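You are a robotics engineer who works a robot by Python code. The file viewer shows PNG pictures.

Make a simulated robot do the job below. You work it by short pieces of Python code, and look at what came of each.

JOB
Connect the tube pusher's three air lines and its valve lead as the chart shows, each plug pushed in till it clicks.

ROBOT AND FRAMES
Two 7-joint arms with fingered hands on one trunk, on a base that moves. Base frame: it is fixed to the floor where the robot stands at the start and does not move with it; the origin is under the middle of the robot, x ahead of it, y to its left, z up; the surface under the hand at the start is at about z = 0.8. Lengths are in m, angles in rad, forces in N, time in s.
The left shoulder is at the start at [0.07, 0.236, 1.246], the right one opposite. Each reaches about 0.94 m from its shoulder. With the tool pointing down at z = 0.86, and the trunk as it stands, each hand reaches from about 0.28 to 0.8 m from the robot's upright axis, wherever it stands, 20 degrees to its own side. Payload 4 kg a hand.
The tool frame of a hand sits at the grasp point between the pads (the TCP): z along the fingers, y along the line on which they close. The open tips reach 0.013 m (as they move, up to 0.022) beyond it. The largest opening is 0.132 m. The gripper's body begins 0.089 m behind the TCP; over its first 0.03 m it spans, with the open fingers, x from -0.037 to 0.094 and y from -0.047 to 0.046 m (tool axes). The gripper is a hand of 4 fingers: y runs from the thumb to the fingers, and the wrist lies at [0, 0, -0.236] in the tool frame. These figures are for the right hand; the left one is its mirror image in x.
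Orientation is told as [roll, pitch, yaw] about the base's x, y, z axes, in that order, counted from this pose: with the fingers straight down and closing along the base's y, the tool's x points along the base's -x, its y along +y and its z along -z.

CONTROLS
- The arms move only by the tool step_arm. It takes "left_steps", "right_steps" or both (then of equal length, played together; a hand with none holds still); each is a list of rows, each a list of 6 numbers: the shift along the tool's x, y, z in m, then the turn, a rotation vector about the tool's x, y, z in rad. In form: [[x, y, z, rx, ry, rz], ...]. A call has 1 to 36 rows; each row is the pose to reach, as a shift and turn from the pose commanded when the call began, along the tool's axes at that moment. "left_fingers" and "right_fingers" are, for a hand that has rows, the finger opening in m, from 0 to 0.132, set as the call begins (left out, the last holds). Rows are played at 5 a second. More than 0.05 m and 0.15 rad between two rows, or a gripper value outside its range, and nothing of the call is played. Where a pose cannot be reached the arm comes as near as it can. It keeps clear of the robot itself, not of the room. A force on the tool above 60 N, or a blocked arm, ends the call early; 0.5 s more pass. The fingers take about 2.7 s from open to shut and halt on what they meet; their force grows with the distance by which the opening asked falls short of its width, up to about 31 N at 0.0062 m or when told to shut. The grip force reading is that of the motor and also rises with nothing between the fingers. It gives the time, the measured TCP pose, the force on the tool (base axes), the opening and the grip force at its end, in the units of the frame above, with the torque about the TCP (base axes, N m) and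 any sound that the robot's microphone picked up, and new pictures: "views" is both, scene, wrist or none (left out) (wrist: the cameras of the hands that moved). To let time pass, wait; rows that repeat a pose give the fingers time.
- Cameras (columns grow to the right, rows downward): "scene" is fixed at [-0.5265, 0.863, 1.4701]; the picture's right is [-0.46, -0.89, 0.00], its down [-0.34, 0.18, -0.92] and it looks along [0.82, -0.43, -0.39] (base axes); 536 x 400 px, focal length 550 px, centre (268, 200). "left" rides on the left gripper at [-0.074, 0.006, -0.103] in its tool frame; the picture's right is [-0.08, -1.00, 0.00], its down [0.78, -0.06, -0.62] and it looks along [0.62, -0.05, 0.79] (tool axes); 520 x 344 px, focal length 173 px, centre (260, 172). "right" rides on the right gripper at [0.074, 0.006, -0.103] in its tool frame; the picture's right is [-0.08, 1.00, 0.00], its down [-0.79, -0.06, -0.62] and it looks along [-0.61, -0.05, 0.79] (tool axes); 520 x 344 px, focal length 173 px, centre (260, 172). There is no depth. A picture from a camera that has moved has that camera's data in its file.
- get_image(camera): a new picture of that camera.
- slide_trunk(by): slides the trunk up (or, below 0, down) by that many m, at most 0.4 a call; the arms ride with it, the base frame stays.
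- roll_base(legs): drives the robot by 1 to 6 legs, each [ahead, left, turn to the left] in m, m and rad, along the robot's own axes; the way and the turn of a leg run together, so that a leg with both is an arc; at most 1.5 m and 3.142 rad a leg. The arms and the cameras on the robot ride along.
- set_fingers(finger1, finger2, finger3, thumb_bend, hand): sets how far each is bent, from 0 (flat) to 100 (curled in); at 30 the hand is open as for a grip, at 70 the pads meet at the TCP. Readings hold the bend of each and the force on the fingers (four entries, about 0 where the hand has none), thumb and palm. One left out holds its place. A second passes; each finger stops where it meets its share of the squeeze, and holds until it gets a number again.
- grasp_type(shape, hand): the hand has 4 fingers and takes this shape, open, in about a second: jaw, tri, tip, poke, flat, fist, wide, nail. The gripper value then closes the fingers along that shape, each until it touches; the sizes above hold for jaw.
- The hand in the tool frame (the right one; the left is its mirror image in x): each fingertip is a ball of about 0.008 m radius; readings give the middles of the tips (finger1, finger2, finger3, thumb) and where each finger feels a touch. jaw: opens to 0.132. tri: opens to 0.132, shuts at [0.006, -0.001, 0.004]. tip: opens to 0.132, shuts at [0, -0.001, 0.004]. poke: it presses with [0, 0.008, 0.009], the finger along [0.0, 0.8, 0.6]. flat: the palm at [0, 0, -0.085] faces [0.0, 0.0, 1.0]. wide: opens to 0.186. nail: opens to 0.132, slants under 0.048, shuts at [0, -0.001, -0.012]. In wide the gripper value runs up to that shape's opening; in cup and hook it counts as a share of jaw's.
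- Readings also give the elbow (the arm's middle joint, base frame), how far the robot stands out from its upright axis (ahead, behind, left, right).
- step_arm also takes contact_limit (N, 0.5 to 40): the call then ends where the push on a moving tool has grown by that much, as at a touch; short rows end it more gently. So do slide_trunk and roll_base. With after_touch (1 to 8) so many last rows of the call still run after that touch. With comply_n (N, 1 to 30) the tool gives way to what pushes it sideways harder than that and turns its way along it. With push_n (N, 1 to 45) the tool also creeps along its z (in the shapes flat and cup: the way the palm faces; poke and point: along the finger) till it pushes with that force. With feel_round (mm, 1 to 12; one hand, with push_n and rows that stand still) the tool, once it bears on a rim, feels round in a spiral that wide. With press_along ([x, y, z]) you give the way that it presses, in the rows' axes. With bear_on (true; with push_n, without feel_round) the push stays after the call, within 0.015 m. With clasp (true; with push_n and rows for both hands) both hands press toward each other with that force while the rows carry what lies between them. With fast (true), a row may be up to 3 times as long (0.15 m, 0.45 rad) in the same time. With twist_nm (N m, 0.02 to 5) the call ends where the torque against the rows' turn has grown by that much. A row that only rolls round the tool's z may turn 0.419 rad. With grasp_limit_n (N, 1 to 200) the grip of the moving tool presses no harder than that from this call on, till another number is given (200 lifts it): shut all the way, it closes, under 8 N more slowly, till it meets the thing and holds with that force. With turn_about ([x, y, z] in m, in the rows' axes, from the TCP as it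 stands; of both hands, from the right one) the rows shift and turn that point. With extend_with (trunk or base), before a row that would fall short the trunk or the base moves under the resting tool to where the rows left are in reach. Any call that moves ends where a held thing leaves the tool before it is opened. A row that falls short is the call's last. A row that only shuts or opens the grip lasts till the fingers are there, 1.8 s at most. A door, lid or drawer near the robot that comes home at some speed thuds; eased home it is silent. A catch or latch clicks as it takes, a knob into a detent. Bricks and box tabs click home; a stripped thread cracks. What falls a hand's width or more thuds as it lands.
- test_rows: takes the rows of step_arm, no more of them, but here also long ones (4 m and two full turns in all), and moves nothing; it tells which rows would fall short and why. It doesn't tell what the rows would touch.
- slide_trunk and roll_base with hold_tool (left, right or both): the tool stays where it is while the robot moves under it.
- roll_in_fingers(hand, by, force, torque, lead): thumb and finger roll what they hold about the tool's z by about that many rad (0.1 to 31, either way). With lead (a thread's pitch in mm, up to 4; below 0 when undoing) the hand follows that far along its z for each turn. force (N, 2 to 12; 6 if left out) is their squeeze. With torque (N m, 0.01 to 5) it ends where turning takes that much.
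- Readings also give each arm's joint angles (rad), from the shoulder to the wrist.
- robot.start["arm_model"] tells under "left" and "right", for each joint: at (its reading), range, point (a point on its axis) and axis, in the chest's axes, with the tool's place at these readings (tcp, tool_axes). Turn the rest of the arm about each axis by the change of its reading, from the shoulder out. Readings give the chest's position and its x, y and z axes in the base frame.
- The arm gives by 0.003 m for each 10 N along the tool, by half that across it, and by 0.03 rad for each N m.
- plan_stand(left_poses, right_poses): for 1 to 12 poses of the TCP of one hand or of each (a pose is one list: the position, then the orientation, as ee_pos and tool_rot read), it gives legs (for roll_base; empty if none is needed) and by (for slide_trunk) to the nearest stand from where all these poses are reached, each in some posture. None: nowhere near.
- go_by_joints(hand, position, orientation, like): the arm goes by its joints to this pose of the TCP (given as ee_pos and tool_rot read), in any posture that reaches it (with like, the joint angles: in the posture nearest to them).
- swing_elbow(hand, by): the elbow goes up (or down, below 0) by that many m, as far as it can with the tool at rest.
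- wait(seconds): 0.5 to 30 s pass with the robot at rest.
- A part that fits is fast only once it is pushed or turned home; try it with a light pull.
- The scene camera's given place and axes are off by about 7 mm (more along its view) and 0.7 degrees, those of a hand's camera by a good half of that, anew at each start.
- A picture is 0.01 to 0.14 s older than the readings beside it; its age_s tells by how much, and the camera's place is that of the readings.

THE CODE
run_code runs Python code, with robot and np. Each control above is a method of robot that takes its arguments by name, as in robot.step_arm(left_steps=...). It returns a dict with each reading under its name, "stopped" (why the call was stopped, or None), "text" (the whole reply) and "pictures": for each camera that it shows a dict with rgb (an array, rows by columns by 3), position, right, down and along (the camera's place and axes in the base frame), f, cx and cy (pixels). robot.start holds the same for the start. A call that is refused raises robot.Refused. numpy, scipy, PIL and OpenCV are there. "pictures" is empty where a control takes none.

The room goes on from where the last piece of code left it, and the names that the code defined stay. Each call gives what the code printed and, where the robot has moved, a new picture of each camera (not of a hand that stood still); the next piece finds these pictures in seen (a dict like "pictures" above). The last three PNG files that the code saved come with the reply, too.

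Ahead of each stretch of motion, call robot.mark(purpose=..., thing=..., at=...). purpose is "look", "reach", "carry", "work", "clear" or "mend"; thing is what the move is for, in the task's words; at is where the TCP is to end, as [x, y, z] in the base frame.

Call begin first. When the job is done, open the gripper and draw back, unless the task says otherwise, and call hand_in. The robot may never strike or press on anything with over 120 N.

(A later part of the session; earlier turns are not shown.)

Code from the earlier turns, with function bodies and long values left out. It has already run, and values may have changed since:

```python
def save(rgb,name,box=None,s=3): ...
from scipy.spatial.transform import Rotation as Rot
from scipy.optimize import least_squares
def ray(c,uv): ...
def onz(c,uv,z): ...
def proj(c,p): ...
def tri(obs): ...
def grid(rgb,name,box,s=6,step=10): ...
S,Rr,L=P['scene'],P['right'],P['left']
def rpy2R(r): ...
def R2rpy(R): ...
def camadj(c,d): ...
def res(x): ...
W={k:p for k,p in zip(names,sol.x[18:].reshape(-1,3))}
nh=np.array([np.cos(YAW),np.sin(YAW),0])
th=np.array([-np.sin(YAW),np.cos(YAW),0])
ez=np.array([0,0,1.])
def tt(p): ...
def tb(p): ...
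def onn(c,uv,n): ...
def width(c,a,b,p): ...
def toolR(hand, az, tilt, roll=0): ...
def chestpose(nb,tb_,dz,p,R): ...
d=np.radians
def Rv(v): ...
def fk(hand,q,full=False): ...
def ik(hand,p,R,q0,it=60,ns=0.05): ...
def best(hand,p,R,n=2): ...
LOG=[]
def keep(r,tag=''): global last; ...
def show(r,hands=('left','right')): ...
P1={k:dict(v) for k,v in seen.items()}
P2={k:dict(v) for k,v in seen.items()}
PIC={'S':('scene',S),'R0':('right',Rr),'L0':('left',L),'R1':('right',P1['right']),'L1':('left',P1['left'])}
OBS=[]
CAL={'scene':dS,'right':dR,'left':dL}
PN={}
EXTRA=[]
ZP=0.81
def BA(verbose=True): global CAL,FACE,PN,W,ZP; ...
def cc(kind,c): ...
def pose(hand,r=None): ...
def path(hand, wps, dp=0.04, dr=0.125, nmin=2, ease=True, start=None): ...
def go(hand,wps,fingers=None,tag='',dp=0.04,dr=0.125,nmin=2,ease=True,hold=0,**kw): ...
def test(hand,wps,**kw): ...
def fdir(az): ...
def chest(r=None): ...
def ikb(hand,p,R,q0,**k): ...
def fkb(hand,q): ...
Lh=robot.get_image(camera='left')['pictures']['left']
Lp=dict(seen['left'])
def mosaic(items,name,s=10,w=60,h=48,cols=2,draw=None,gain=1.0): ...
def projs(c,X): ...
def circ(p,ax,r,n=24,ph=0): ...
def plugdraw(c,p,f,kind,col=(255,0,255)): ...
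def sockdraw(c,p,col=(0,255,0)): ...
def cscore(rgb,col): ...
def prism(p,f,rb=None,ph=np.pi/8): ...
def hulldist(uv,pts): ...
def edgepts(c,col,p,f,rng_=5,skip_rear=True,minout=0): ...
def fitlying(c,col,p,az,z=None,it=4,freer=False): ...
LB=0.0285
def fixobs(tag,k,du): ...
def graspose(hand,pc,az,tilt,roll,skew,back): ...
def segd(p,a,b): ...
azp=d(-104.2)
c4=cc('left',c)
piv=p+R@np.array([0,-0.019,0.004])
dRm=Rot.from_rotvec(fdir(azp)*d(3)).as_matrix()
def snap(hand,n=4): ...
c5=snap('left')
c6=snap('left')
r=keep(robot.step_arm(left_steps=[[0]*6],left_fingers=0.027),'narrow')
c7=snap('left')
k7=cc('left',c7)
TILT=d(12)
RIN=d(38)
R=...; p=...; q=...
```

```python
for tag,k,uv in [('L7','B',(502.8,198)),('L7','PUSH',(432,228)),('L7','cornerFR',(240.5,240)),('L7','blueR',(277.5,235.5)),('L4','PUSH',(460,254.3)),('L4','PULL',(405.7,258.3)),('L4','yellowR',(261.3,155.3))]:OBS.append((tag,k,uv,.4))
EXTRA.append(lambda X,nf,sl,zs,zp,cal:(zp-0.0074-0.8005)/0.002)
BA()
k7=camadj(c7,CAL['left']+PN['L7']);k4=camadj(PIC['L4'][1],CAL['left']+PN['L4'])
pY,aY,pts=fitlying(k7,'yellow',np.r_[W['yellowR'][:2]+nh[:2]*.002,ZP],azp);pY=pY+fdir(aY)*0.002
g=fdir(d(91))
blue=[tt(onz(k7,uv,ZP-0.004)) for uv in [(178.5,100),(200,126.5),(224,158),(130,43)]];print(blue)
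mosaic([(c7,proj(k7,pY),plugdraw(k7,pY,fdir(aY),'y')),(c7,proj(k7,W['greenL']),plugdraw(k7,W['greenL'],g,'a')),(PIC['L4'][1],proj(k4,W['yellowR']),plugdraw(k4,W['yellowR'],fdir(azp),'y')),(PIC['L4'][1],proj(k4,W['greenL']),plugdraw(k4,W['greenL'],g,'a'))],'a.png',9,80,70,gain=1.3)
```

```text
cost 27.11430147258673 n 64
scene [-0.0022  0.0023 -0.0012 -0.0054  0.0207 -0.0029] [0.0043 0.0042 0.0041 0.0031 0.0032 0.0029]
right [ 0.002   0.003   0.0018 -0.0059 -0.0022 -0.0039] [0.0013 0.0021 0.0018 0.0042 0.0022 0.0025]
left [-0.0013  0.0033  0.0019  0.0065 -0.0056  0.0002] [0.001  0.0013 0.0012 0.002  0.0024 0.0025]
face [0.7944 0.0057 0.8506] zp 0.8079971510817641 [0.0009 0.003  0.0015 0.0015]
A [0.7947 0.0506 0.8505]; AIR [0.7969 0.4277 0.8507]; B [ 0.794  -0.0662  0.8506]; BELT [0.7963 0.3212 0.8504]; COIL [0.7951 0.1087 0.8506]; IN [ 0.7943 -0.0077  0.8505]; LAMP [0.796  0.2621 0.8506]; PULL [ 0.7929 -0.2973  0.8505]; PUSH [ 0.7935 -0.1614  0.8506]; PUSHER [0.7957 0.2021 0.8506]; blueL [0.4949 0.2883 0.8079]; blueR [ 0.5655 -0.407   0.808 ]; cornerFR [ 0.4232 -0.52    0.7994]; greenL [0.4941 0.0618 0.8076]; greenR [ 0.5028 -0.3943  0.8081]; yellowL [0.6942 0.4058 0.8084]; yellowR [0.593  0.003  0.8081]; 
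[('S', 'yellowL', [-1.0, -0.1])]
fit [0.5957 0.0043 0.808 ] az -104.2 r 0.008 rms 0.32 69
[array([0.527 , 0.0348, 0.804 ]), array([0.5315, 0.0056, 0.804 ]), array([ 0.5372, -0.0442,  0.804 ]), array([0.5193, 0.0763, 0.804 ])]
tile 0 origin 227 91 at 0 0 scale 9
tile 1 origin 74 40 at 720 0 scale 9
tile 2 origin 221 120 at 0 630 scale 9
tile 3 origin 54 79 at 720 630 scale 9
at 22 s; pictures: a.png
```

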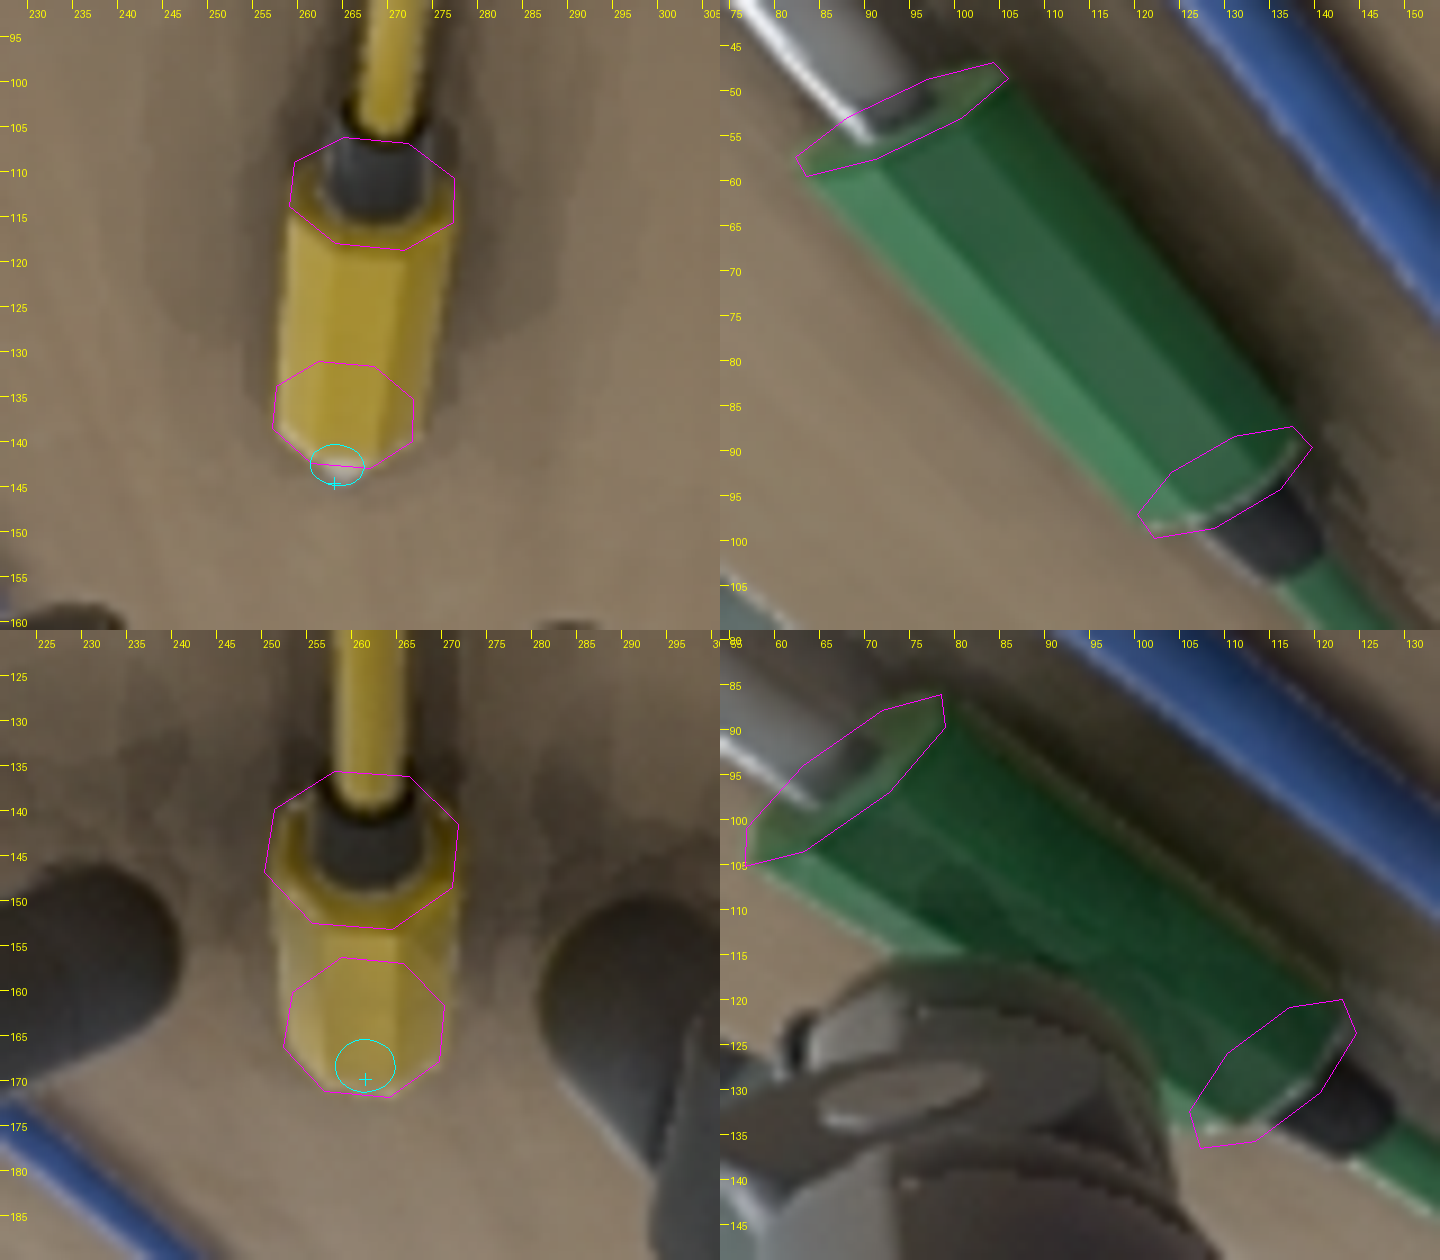

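```python
ZT=0.8005;PINCH=np.array([0,-0.002,-0.0125]);BACK=0.006
side=np.cross(ez,fdir(aY))
pg,Rg=graspose('left',np.r_[pY[:2],ZT+0.0115]+side*0.005,aY,TILT,d(1.5),0,BACK)
print([tt(pg+Rg@t) for t in np.array([[-.023,.102,-.012],[.023,.102,-.012]])])
robot.mark(purpose='reach',thing='yellow valve lead, right plug',at=[float(x) for x in pg])
r=go('left',[(pg+ez*0.005,Rg)],fingers=0.032,tag='near yR',dp=0.016);print(r['left_fingertips'])
if r['stopped'] is None and abs(r['left_wrist_force'][2])<2:
    r=keep(robot.step_arm(left_steps=[[0]*6]*5,push_n=3),'press');show(r,('left',));print(r['left_fingertips'],r['left_finger forces'])
def tipsw(hand,r=None):
    r=r or last;p,R=pose(hand,r);return p+np.array(r[hand+'_fingertips'])@R.T
print([tt(t) for t in tipsw('left')])
c8=snap('left');k8=cc('left',c8)
mosaic([(c8,(268,170),plugdraw(k8,pY,fdir(aY),'y')+[(projs(k8,circ(t,k8['along'],.008)),(0,255,0)) for t in tipsw('left')[[1,3]]])],'a.png',10,130,90,1,gain=1.6)
```

```text
[array([0.5061, 0.0542, 0.8095]), array([0.4953, 0.0105, 0.819 ])]
5 rows
t 23.3 stopped None base [0.1182, 0.0436, 0.337] chest [0.1188, 0.0428, 1.3973]
left tcp [0.5986 0.0034 0.8084] rot [0.032, 0.211, 1.678] F [0.8279 0.2338 1.1   ] M [ 0.015   0.1009 -0.04  ] open 0.0314 grip 0.1 q [1.229, 0.213, -1.993, 1.3, -0.867, -0.038, -0.719]
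  extra left_touch [[-0.0232, 0.108, -0.0073], None, None, None]
  extra left joints allow a turn about the tool's z of [2.618, -4.887]
  > left joints allow a turn about the tool's z of: [2.618, -4.887]
[[-0.0224, 0.1036, -0.0129], [-0.0001, 0.0247, -0.0107], [0.0228, 0.1013, -0.0093], [0.0002, -0.0266, -0.0127]]
t 24.4 stopped None base [0.1182, 0.0436, 0.337] chest [0.1187, 0.0429, 1.3973]
left tcp [0.5972 0.0031 0.806 ] rot [0.034, 0.209, 1.678] F [ 1.069  -0.2779  2.6   ] M [ 0.1444  0.2244 -0.01  ] open 0.0322 grip 0.1 q [1.227, 0.211, -1.995, 1.297, -0.867, -0.037, -0.721]
  extra left_mean force [0.53, 0.21, 1.5]
  extra left_touch [[-0.0238, 0.1085, -0.0093], None, None, None]
  extra right_mean force [0.06, 0.21, -0.17]
  extra left joints allow a turn about the tool's z of [2.618, -4.887]
[[-0.0224, 0.1036, -0.0129], [-0.0001, 0.0247, -0.0107], [0.0228, 0.1013, -0.0093], [-0.0002, -0.0262, -0.0117]] [2.2, 0.1, 0.1, 0.0, 0.1, 0.0]
[array([0.503 , 0.052 , 0.8174]), array([0.5742, 0.0112, 0.8173]), array([0.4945, 0.0078, 0.8232]), array([ 0.6236, -0.0008,  0.8165])]
tile 0 origin 203 125 at 0 0 scale 10
at 24 s; pictures: scene, left, a.png
```

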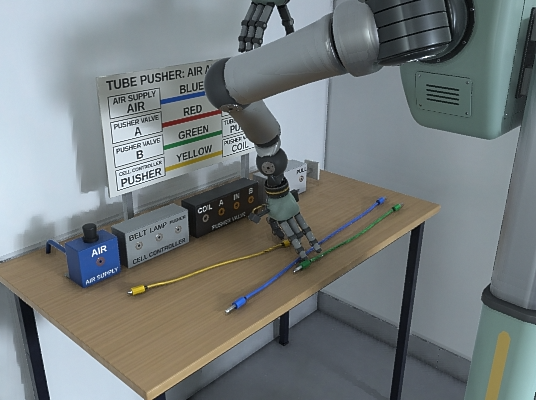

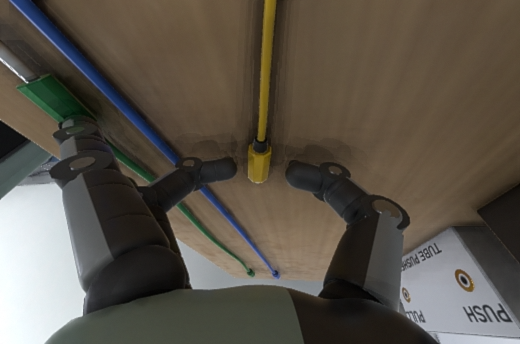

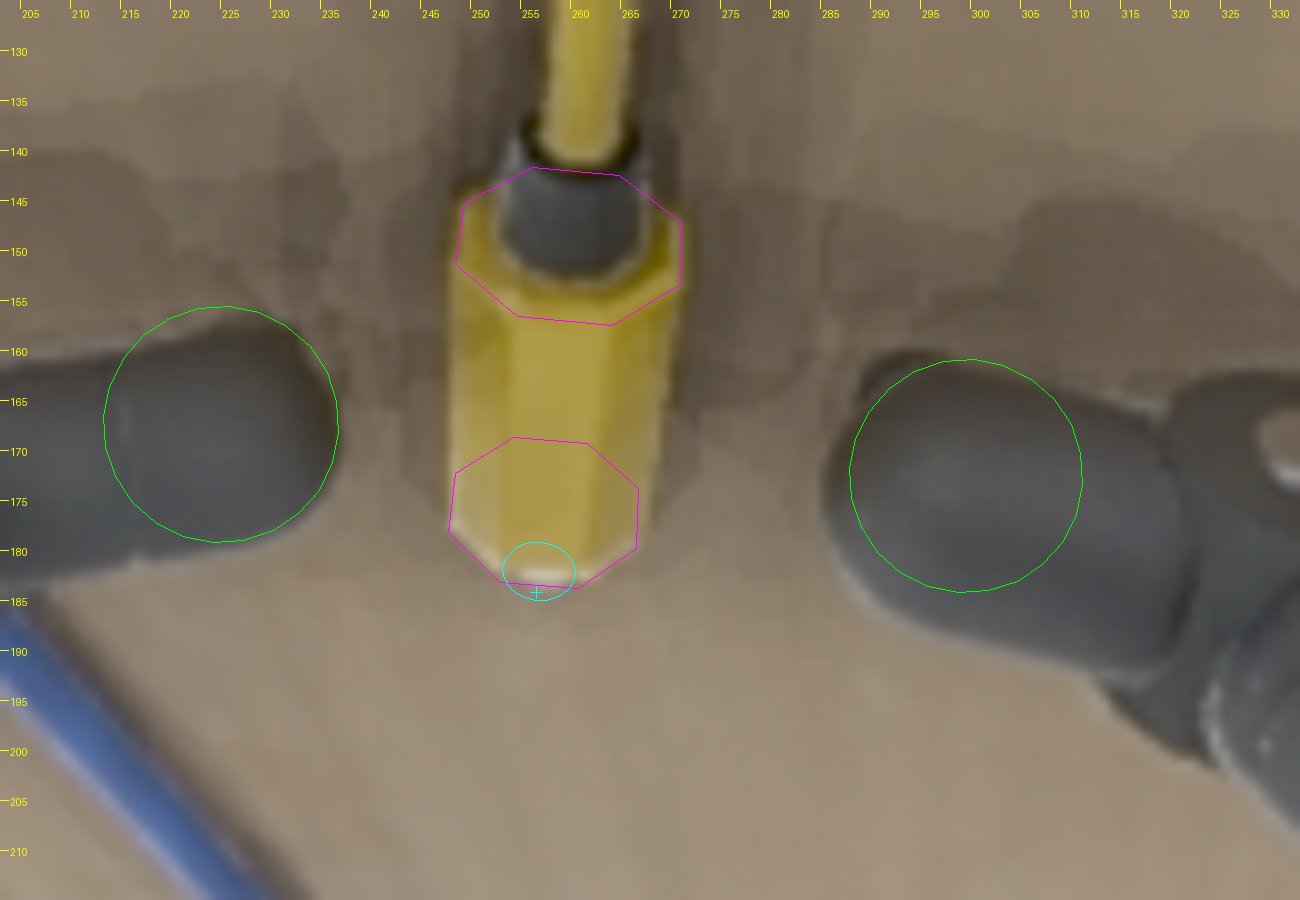

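```python
p,R=pose('left')
dv=R.T@(side*0.0075-fdir(aY)*0.003)
rows=[list(map(float,np.r_[dv*s,0,0,0])) for s in (.4,.8,1,1,1,1,1,1)]
r=keep(robot.step_arm(left_steps=rows,push_n=3),'press');show(r,('left',));print(r['left_finger forces'])
print([tt(t) for t in tipsw('left')])
c8=snap('left');k8=cc('left',c8)
mosaic([(c8,(268,170),plugdraw(k8,pY,fdir(aY),'y')+[(projs(k8,circ(t,k8['along'],.008)),(0,255,0)) for t in tipsw('left')[[1,3]]])],'a.png',10,130,90,1,gain=1.6)
```

```text
t 26.5 stopped None base [0.1182, 0.0436, 0.337] chest [0.1187, 0.0429, 1.3973]
left tcp [0.6055 0.0039 0.8003] rot [0.029, 0.211, 1.675] F [ 0.3426 -0.2294  0.3   ] M [-0.0196 -0.0249 -0.02  ] open 0.0324 grip 0.0 q [1.22, 0.199, -1.998, 1.257, -0.859, -0.023, -0.74]
  extra left_mean force [-0.42, 0.27, 0.52]
  extra right_mean force [-0.04, -0.06, -0.09]
  extra left joints allow a turn about the tool's z of [2.618, -4.887]
[0.0, 0.2, 0.0, 0.0, 0.1, 0.1]
[array([0.5113, 0.053 , 0.8112]), array([0.5824, 0.0121, 0.8114]), array([0.5027, 0.0088, 0.817 ]), array([ 0.6318, -0.0001,  0.811 ])]
tile 0 origin 203 125 at 0 0 scale 10
at 27 s; pictures: scene, left, a.png
```

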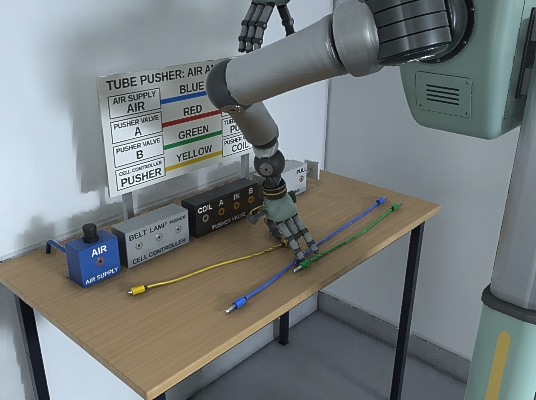

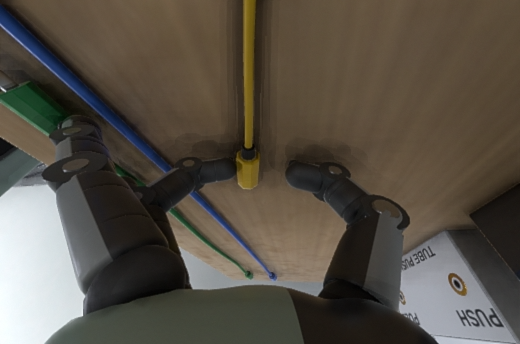

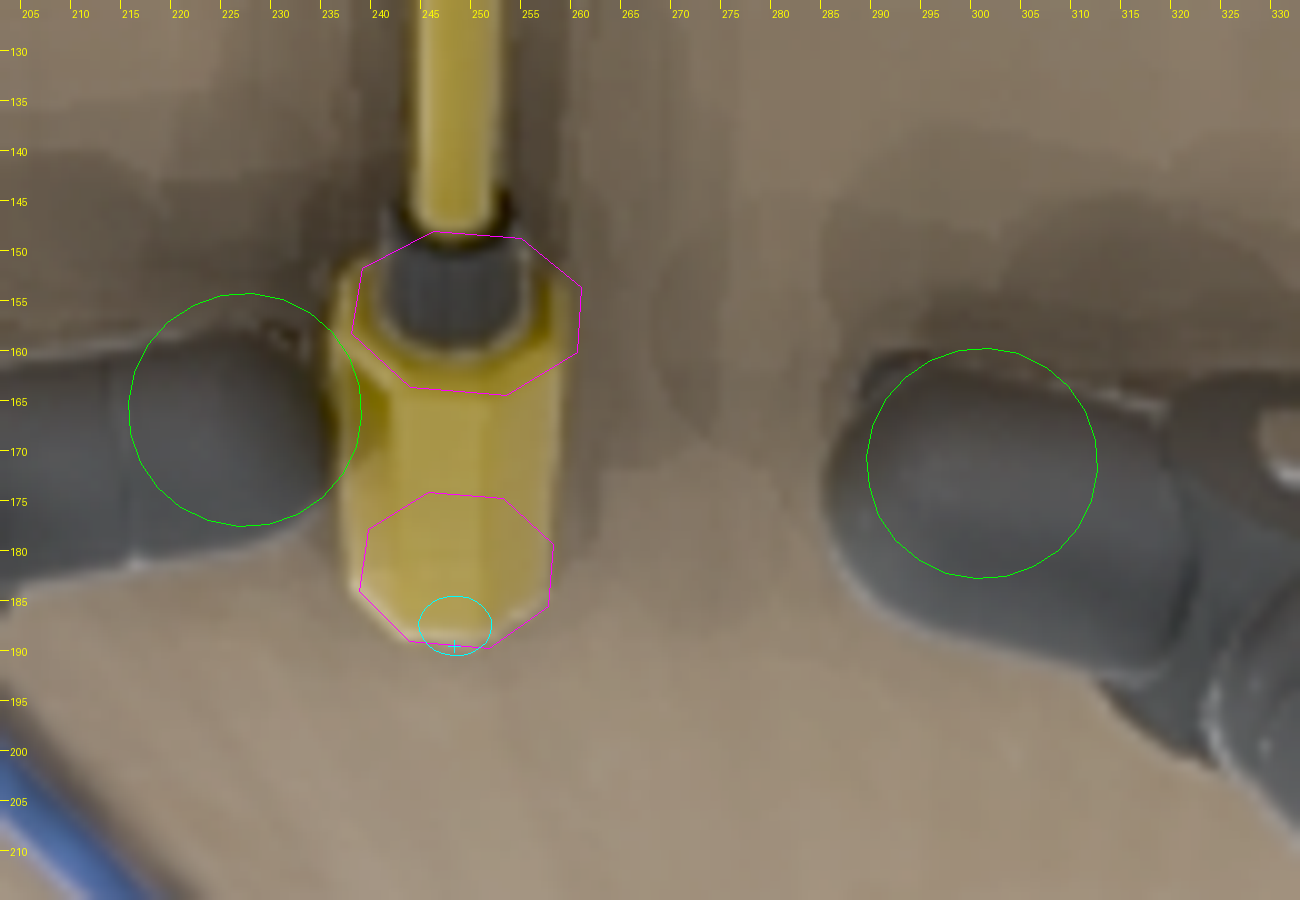

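```python
r=keep(robot.step_arm(left_steps=[[0]*6]*4,push_n=3),'press');show(r,('left',));print(r['left_finger forces'])
print([tt(t) for t in tipsw('left')])
if r['left_wrist_force'][2]>1.2:
    r=keep(robot.step_arm(left_steps=[[0]*6]*5,push_n=3,left_fingers=0.0,grasp_limit_n=8),'shut');show(r,('left',));print(r['left_finger forces'],r['left_fingertips'],r['left_bend'])
    print([tt(t) for t in tipsw('left')])
c8=snap('left');k8=cc('left',c8)
mosaic([(c8,(268,170))],'a.png',10,130,90,1,gain=1.6)
```

```text
t 27.9 stopped None base [0.1182, 0.0436, 0.337] chest [0.1186, 0.0428, 1.3974]
left tcp [0.6056 0.0029 0.7982] rot [0.027, 0.209, 1.676] F [0.5455 0.3353 4.    ] M [ 0.006  -0.0128  0.01  ] open 0.0328 grip 0.0 q [1.215, 0.194, -2.0, 1.243, -0.852, -0.023, -0.747]
  extra left_mean force [0.29, -0.08, 0.62]
  extra left_touch [None, [-0.0037, 0.0193, -0.0053], None, [-0.0055, -0.0215, -0.0034]]
  extra right_mean force [0.01, 0.04, -0.08]
  extra left joints allow a turn about the tool's z of [2.618, -5.061]
[0.0, 0.4, 0.0, 0.1, 3.2, 0.0]
[array([0.5113, 0.0518, 0.8089]), array([0.5824, 0.0111, 0.8093]), array([0.5027, 0.0076, 0.8147]), array([ 0.6319, -0.0014,  0.8099])]
t 29.4 stopped None base [0.1182, 0.0436, 0.337] chest [0.1186, 0.0427, 1.3973]
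left tcp [0.6042 0.0043 0.7964] rot [0.028, 0.21, 1.677] F [-0.4779 -0.147   2.1   ] M [0.0823 0.1404 0.02  ] open 0.0124 grip 8.0 q [1.213, 0.192, -2.0, 1.243, -0.853, -0.021, -0.745]
  extra left_mean force [0.63, 0.14, 2.48]
  extra left_touch [[-0.0243, 0.102, -0.0047], [-0.0006, 0.0053, -0.0117], None, [-0.0002, -0.0102, -0.0126]]
  extra right_mean force [-0.06, -0.25, 0.06]
  extra left joints allow a turn about the tool's z of [2.618, -5.061]
[1.2, 3.0, 0.0, 0.0, 3.8, 0.0] [[-0.0235, 0.1018, -0.0124], [-0.0003, 0.011, -0.0117], [0.0231, 0.0974, -0.0087], [0.0, -0.0183, -0.0135]] [1.0, 73.0, 5.0, 54.0]
[array([0.5118, 0.0537, 0.8064]), array([0.5945, 0.0096, 0.8081]), array([0.505 , 0.0077, 0.8124]), array([0.6229, 0.0025, 0.8091])]
tile 0 origin 203 125 at 0 0 scale 10
at 29 s; pictures: scene, left, a.png
```

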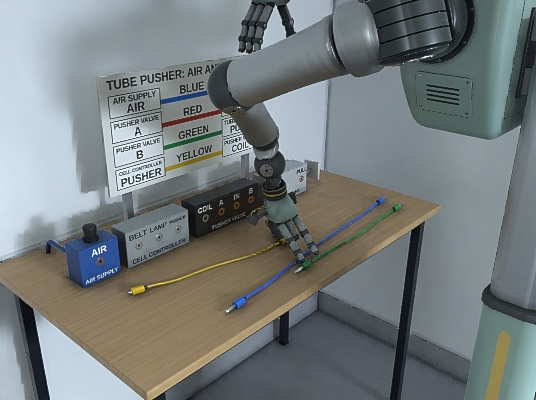

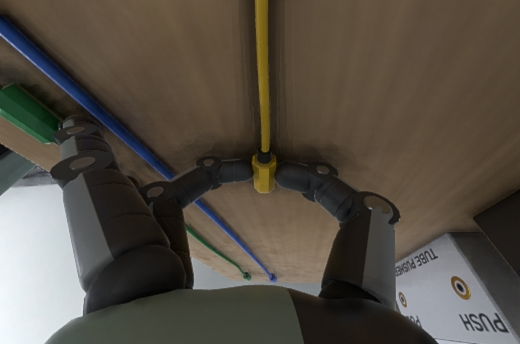

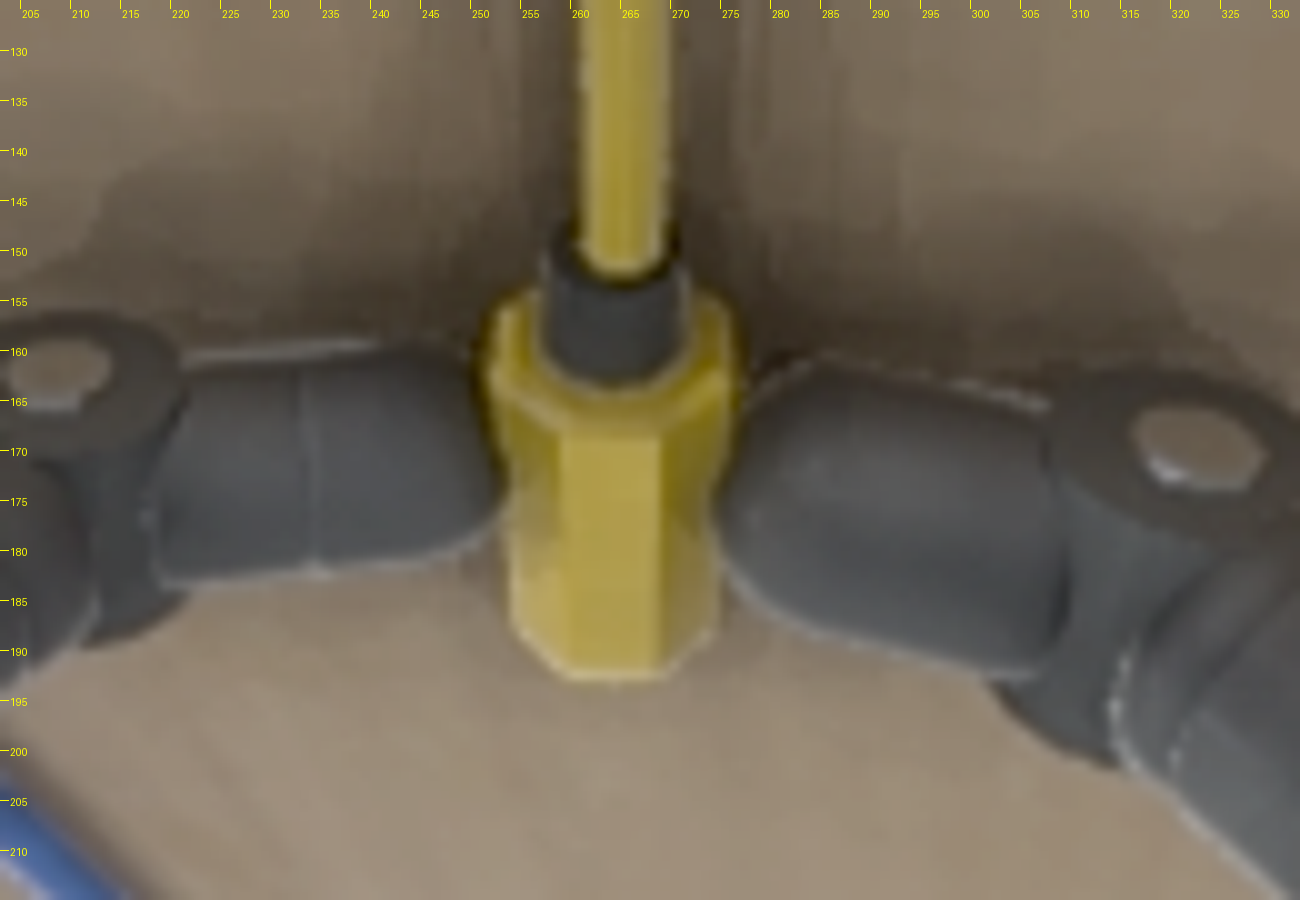

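```python
G0=(last,c8)
p,R=pose('left')
robot.mark(purpose='carry',thing='yellow valve lead, plug to COIL',at=[float(x) for x in W['COIL']-nh*0.07])
r=go('left',[(p+ez*0.045,R)],fingers=0.0,tag='lift',dp=0.009,grasp_limit_n=200);print(r['left_finger forces'],r['left_fingertips'],r['left_bend'])
c9=snap('left');k9=cc('left',c9)
mosaic([(c9,(268,170))],'a.png',10,130,90,1,gain=1.6)
```

```text
8 rows
t 32.2 stopped None base [0.1182, 0.0436, 0.337] chest [0.1188, 0.0429, 1.3973]
left tcp [0.6067 0.0033 0.8419] rot [0.028, 0.21, 1.677] F [ 0.0338  0.0941 -0.4   ] M [0. 0. 0.] open 0.0076 grip 13.7 q [1.285, 0.241, -1.957, 1.368, -0.922, -0.033, -0.688]
  extra left_touch [None, [-0.0002, 0.0054, -0.0107], None, [0.0004, -0.0096, -0.0137]]
  extra left joints allow a turn about the tool's z of [2.618, -4.189]
  > left joints allow a turn about the tool's z of: [2.618, -4.189]
[0.1, 14.1, 0.1, 0.0, 14.0, 0.0] [[-0.0232, 0.0774, 0.0022], [-0.0004, 0.0104, -0.0112], [0.0229, 0.0784, 0.0037], [-0.0003, -0.0171, -0.0129]] [26.0, 74.0, 27.0, 55.0]
tile 0 origin 203 125 at 0 0 scale 10
at 32 s; pictures: scene, left, a.png
```

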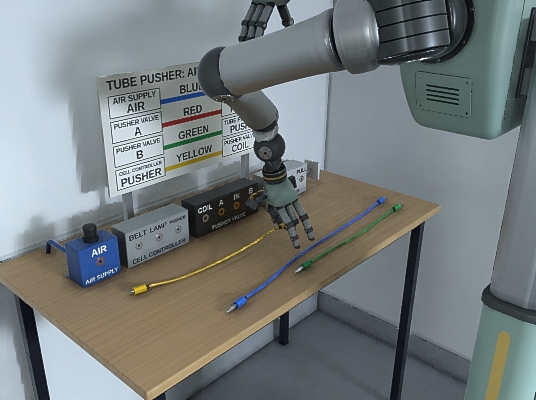

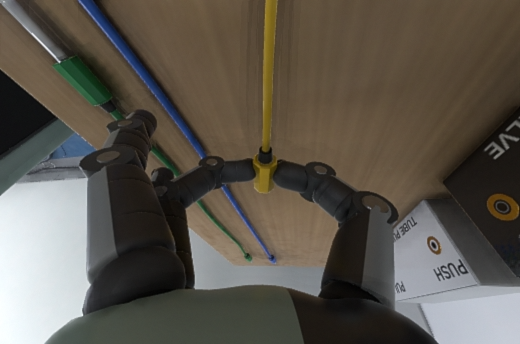

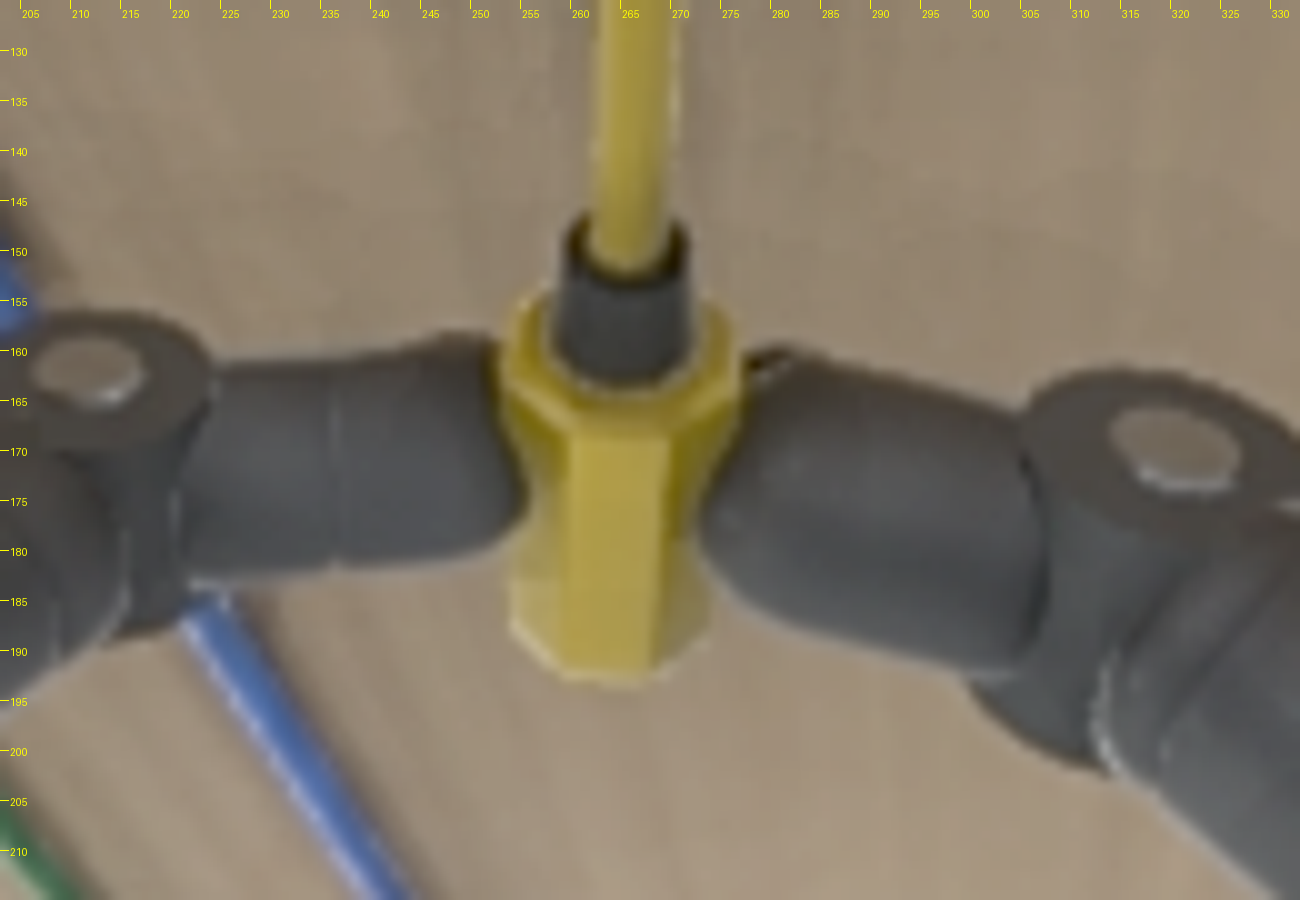

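```python
r=keep(robot.set_fingers(hand='left',finger1=0,finger3=0),'spread');show(r,('left',));print(r['left_finger forces'],r['left_fingertips'],r['left_bend'],r['left_shape'])
c9=snap('left');k9=cc('left',c9)
mosaic([(c9,(268,170))],'a.png',10,130,90,1,gain=1.6)
```

```text
t 33.1 stopped None base [0.1182, 0.0436, 0.337] chest [0.1188, 0.0429, 1.3973]
left tcp [0.6066 0.0034 0.8419] rot [0.028, 0.21, 1.677] F [-0.3838 -0.1809 -0.6   ] M [-0.006   0.0128 -0.01  ] open 0.1073 grip 14.2 q [1.285, 0.241, -1.957, 1.368, -0.922, -0.033, -0.688]
  extra left_mean force [-0.03, 0.2, 0.01]
  extra left_touch [None, [-0.0002, 0.0054, -0.0104], None, [-0.0001, -0.0105, -0.0135]]
  extra right_mean force [0.11, -0.19, -0.08]
[0.1, 14.1, 0.0, 0.0, 14.1, 0.1] [[-0.0232, 0.1038, -0.0128], [-0.0004, 0.0104, -0.0112], [0.0231, 0.1033, -0.0129], [-0.0003, -0.0171, -0.0129]] [0.0, 74.0, 0.0, 55.0] fingers
tile 0 origin 203 125 at 0 0 scale 10
at 33 s; pictures: scene, left, a.png
```

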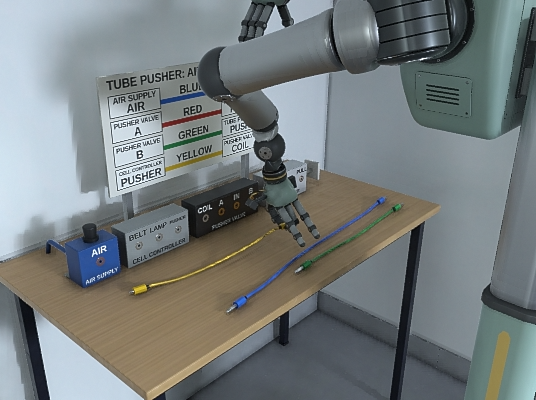

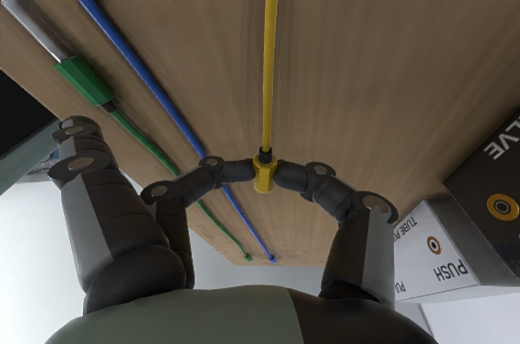

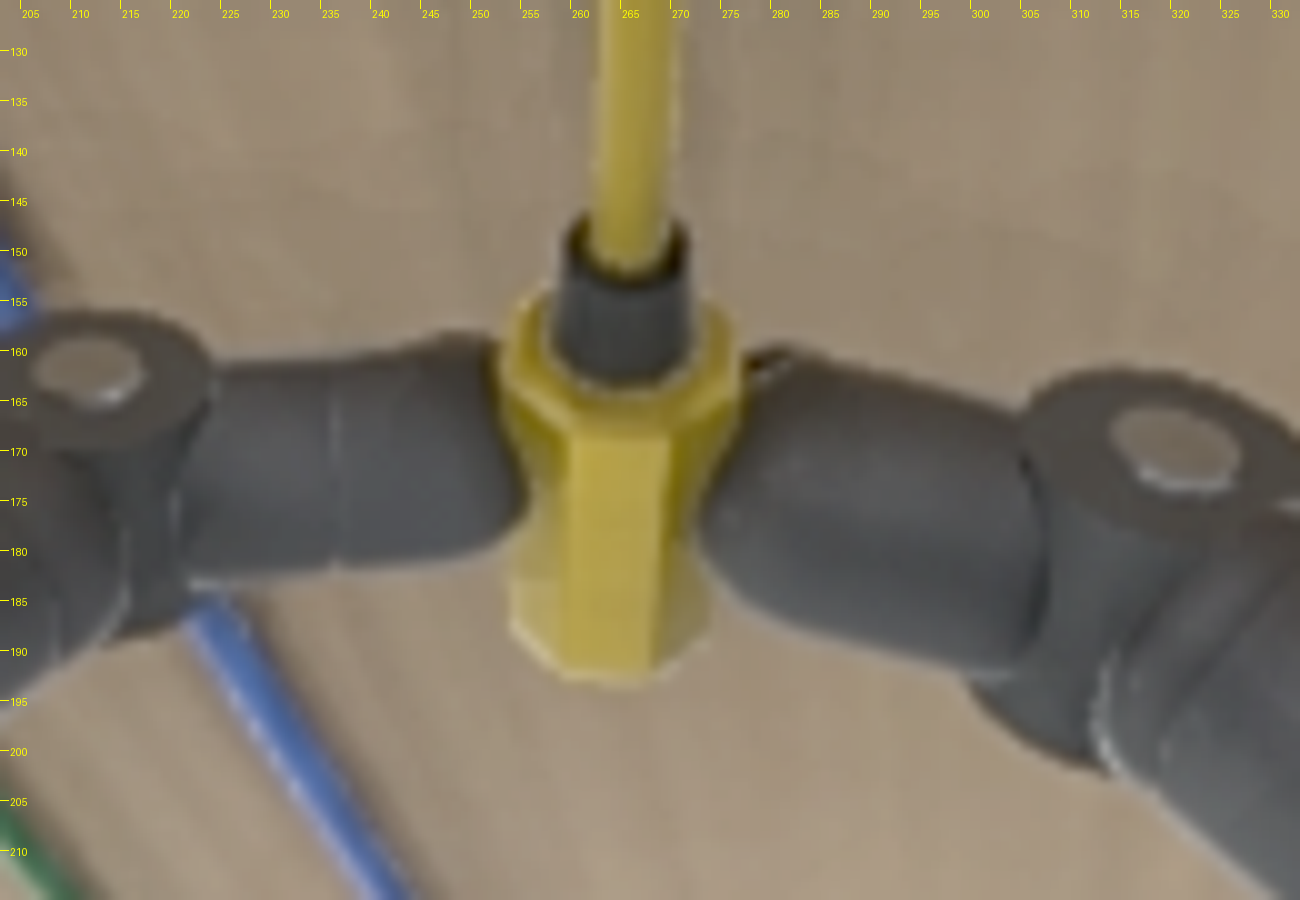

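```python
ZT=0.7995
MOUNT={}
def toolcam(hand,c,r=None):
    # camera in the tool frame (calibrated)
    if hand not in MOUNT:
        Ms=[]
        for tag,rr in LOG:
            if hand in rr.get('pictures',{}):
                cm=rr['pictures'][hand];p,R=pose(hand,rr);Ms.append(np.r_[R.T@(cm['position']-p),R.T@cm['right'],R.T@cm['down'],R.T@cm['along']])
        print(hand,len(Ms),np.mean(Ms,0),np.std(Ms,0));MOUNT[hand]=np.mean(Ms,0)
    m=MOUNT[hand];return camadj(dict(c,position=m[:3],right=m[3:6],down=m[6:9],along=m[9:]),CAL[hand])
kt=toolcam('left',c9)
def campose(hand,c):
    # tool pose that goes with a picture
    m=MOUNT[hand];Rm=Rot.from_matrix(m[3:].reshape(3,3).T).as_matrix();Rc_=Rot.from_matrix(np.stack([c['right'],c['down'],c['along']],1)).as_matrix()
    R=Rc_@Rm.T;return np.array(c['position'])-R@m[:3],R
for c_ in (c8,c9):print(tt(campose('left',c_)[0]),R2rpy(campose('left',c_)[1]))
print(tt(pose('left',G0[0])[0]),tt(pose('left')[0]))
k8=cc('left',c8)
top=[onz(k8,uv,ZT+0.0152) for uv in [(264,168.35),(264.5,193.1)]];print([tt(x) for x in top],np.linalg.norm(top[1]-top[0]))
p8,R8=campose('left',c8);print('top edge in tool',[R8.T@(x-p8) for x in top])
print('tips px',projs(kt,np.array(last['left_fingertips'])[[1,3]]))
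```

```text
left 1 [-0.0753  0.0061 -0.105  -0.077  -0.997  -0.0029  0.7838 -0.0587 -0.6183
  0.6163 -0.0499  0.786 ] [0. 0. 0. 0. 0. 0. 0. 0. 0. 0. 0. 0.]
[0.606  0.003  0.7962] [0.0303 0.2105 1.6787]
[0.6066 0.0017 0.8403] [0.0309 0.2102 1.6761]
[0.6042 0.0043 0.7964] [0.6066 0.0034 0.8419]
[array([0.6095, 0.0155, 0.8147]), array([ 0.6057, -0.0114,  0.8147])] 0.02721144167808832
top edge in tool [array([-0.0088,  0.0002, -0.0208]), array([ 0.0176, -0.0026, -0.0152])]
tips px [[247.7059 168.9841]
 [288.0145 173.0088]]
at 33 s; pictures: none, as the robot has not moved
```

```python
print([(i,t) for i,(t,_) in enumerate(LOG)])
def lg(tag,n=0): return [r for t,r in LOG if t==tag][n]
pairs=[(L,lg('start')),(P1['left'],lg('roll')),(P2['left'],lg('tip')),(Lh,lg('hi')),(Lp,lg('pre yR')),(PIC['L4'][1],lg('near yR')),(c5,lg('grip yR')),(c6,lg('nail')),(c7,lg('narrow')),(c8,lg('shut')),(c9,lg('spread'))]
def mount(hand,pairs):
    Ms=[]
    for cm,rr in pairs:
        p,R=pose(hand,rr);Ms.append(np.r_[R.T@(cm['position']-p),R.T@cm['right'],R.T@cm['down'],R.T@cm['along']])
    Ms=np.array(Ms);print(Ms[:,[0,1,2,3,5,9]]);print(Ms.mean(0),Ms.std(0));return Ms.mean(0)
MOUNT['left']=mount('left',pairs)
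mr=mount('right',[(Rr,lg('start')),(P1['right'],lg('roll')),(P2['right'],lg('tip'))])
g=robot.get_image(camera='left');print(g['text'],g['taken'])
```

```text
[(0, 'start'), (1, 'roll'), (2, 'trunk'), (3, 'tip'), (4, 'hi'), (5, 'pre yR'), (6, 'near yR'), (7, 'grip yR'), (8, 'up'), (9, 'nail'), (10, 'narrow'), (11, 'near yR'), (12, 'press'), (13, 'press'), (14, 'press'), (15, 'shut'), (16, 'lift'), (17, 'spread')]
[[-0.0753  0.0061 -0.105  -0.077  -0.0029  0.6163]
 [-0.075   0.0061 -0.1031 -0.0801 -0.0008  0.6154]
 [-0.0744  0.005  -0.1038 -0.077   0.0016  0.6152]
 [-0.0731  0.0066 -0.1036 -0.0768  0.0007  0.6142]
 [-0.0749  0.0029 -0.103  -0.0753 -0.0005  0.6139]
 [-0.0738  0.0038 -0.1028 -0.0778 -0.0001  0.616 ]
 [-0.0731  0.0062 -0.1027 -0.0771 -0.0008  0.6145]
 [-0.0731  0.0042 -0.1033 -0.0757  0.0018  0.6177]
 [-0.0732  0.0043 -0.1033 -0.0758  0.0017  0.6177]
 [-0.0745  0.0039 -0.1047 -0.0787 -0.0009  0.6166]
 [-0.074   0.0052 -0.1031 -0.0762  0.0001  0.6165]]
[-0.074   0.005  -0.1035 -0.0771 -0.997  -0.      0.7841 -0.0606 -0.6177
  0.6158 -0.0476  0.7865] [0.0008 0.0011 0.0007 0.0013 0.0001 0.0014 0.001  0.001  0.0012 0.0013
 0.0016 0.0009]
[[ 0.0753  0.0049 -0.103  -0.078  -0.0019 -0.6143]
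 [ 0.0745  0.0066 -0.102  -0.0807 -0.0001 -0.613 ]
 [ 0.0732  0.0055 -0.1037 -0.0786  0.0001 -0.6149]]
[ 0.0743  0.0057 -0.1029 -0.0791  0.9968 -0.0006 -0.7853 -0.0627 -0.616
 -0.6141 -0.0482  0.7877] [0.0008 0.0007 0.0007 0.0012 0.0001 0.0009 0.0005 0.0008 0.0008 0.0008
 0.0012 0.0006]
taken
at 33 s; pictures: none, as the robot has not moved
```

```python
MOUNT['left']=np.array([-.074,.0055,-.1033,-.078,-.997,0,.7845,-.061,-.617,.615,-.048,.787])
MOUNT['right']=np.array([.074,.0057,-.103,-.078,.997,0,-.7845,-.061,-.617,-.615,-.048,.787])
def inhand(hand,c,uvr,uvf,Ltop=0.0272,ap=0.0076,z0=-0.0111,tip=None,pin=None,pitch0=None):
    k=toolcam(hand,c);s=1 if hand=='left' else -1
    def geo(x):
        f=np.array([s*np.cos(x[4])*np.cos(x[3]),np.sin(x[3]),np.sin(x[4])*np.cos(x[3])]);up=-np.array([0,0,1.])+f*f[2];up/=np.linalg.norm(up);return x[:3],f,up
    def fn(x):
        pc,f,up=geo(x);q=projs(k,np.array([pc-f*Ltop/2+up*ap,pc+f*Ltop/2+up*ap]))
        r=[(q[0]-uvr)/.3,(q[1]-uvf)/.3,[((pc-f*pc[0]/f[0])[2]-z0)/.0007]]
        if tip is not None:r.append((proj(k,pc+f*(LB/2+pin))-tip)/.4)
        if pitch0 is not None:r.append([(x[4]-pitch0)/d(1.5)])
        return np.concatenate(r)
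    so=least_squares(fn,[s*.005,-.002,-.011,0,.2],x_scale=[.001]*3+[.02]*2);pc,f,up=geo(so.x)
    print('in hand: centre',pc,'skew',round(np.degrees(so.x[3]),1),'tilt',round(np.degrees(so.x[4]),1),'res',np.round(so.fun,1))
    return pc,f
inhand('left',c8,(264,168.35),(264.5,193.1))
pc,fh=inhand('left',c9,(264.9,168.6),(263.85,193.15))
NAX=np.cos(-FACE[1])*nh+np.sin(-FACE[1])*th
def alignR(hand,fh,roll,axis=None):
    axis=NAX if axis is None else axis;s=1 if hand=='right' else -1
    up=-np.array([0,0,1.])+fh*fh[2];up/=np.linalg.norm(up);A=np.stack([fh,np.cross(up,fh),up],1)
    u2=ez-axis*(axis@ez);u2/=np.linalg.norm(u2);B=np.stack([axis,np.cross(u2,axis),u2],1)
    return Rot.from_rotvec(axis*s*roll).as_matrix()@B@A.T
PIN={'y':0.010,'a':0.029}
def atsock(hand,sock,pc,fh,kind,gap,roll):
    R=alignR(hand,fh,roll);return sock-NAX*gap-R@(pc+fh*(LB/2+PIN[kind])),R
def clearance(hand,p,R):
    s=1 if hand=='left' else -1
    for n,v in dict(frontfinger=(s*.023,.1035,-.013),rearfinger=(-s*.023,.1035,-.013),palmcorner=(s*.037,-.047,-.089),thumbknuckle=(0,-.058,-.04)).items():print('  ',n,tt(p+R@np.array(v)))
ph,Rh=atsock('left',W['COIL'],pc,fh,'y',-0.010,RIN);clearance('left',ph,Rh)
ps,Rs=atsock('left',W['COIL'],pc,fh,'y',0.035,RIN)
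wps=[(tb((0.585,-0.07,0.92)),toolR('left',d(-85),TILT,d(-8))),(tb((0.655,0.06,0.895)),toolR('left',d(-20),TILT,d(-28))),(ps,Rs)]
rows=path('left',wps,dp=0.03);tr=robot.test_rows(left_steps=rows);print(len(rows),tr['text'])
if 'fall short' not in tr['text']:
    r=go('left',wps,dp=0.03,tag='to COIL');print(r['left_finger forces'])
    c10=snap('left');k10=cc('left',c10)
    mosaic([(c10,(268,190),sockdraw(k10,W['COIL']))],'a.png',10,130,110,1,gain=1.6)
```

```text
in hand: centre [ 0.0024 -0.0013 -0.0106] skew -5.9 tilt 12.9 res [0. 0. 0. 0. 0.]
in hand: centre [ 0.0025 -0.0014 -0.0105] skew -3.8 tilt 13.1 res [ 0.  0.  0.  0. -0.]
   frontfinger [0.7929 0.0285 0.9202]
   rearfinger [0.7482 0.0248 0.9101]
   palmcorner [0.8001 0.195  0.8909]
   thumbknuckle [0.7758 0.1713 0.8386]
18 every row is in reach
left fingertips at the last pose, as now bent (base frame): [[0.652, 0.26, 0.91], [0.654, 0.341, 0.857], [0.692, 0.28, 0.92], [0.648, 0.363, 0.842]]
18 rows
t 37.9 stopped None base [0.1182, 0.0436, 0.337] chest [0.1195, 0.0441, 1.3941]
left tcp [0.7318 0.1002 0.8423] rot [0.67, 0.222, -2.715] F [ 0.3353 -0.5455 -0.4   ] M [-0.0128 -0.006   0.04  ] open 0.1072 grip 14.0 q [0.908, 0.621, -1.421, 1.208, -0.628, 0.112, 0.393]
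  extra left_touch [None, [-0.0002, 0.0054, -0.0114], None, [0.001, -0.0098, -0.0126]]
  extra left joints allow a turn about the tool's z of [4.014, -4.014]
  > left joints allow a turn about the tool's z of: [4.014, -4.014]
[0.1, 13.7, 0.0, 0.1, 13.9, 0.0]
tile 0 origin 203 135 at 0 0 scale 10
at 38 s; pictures: scene, left, a.png
```

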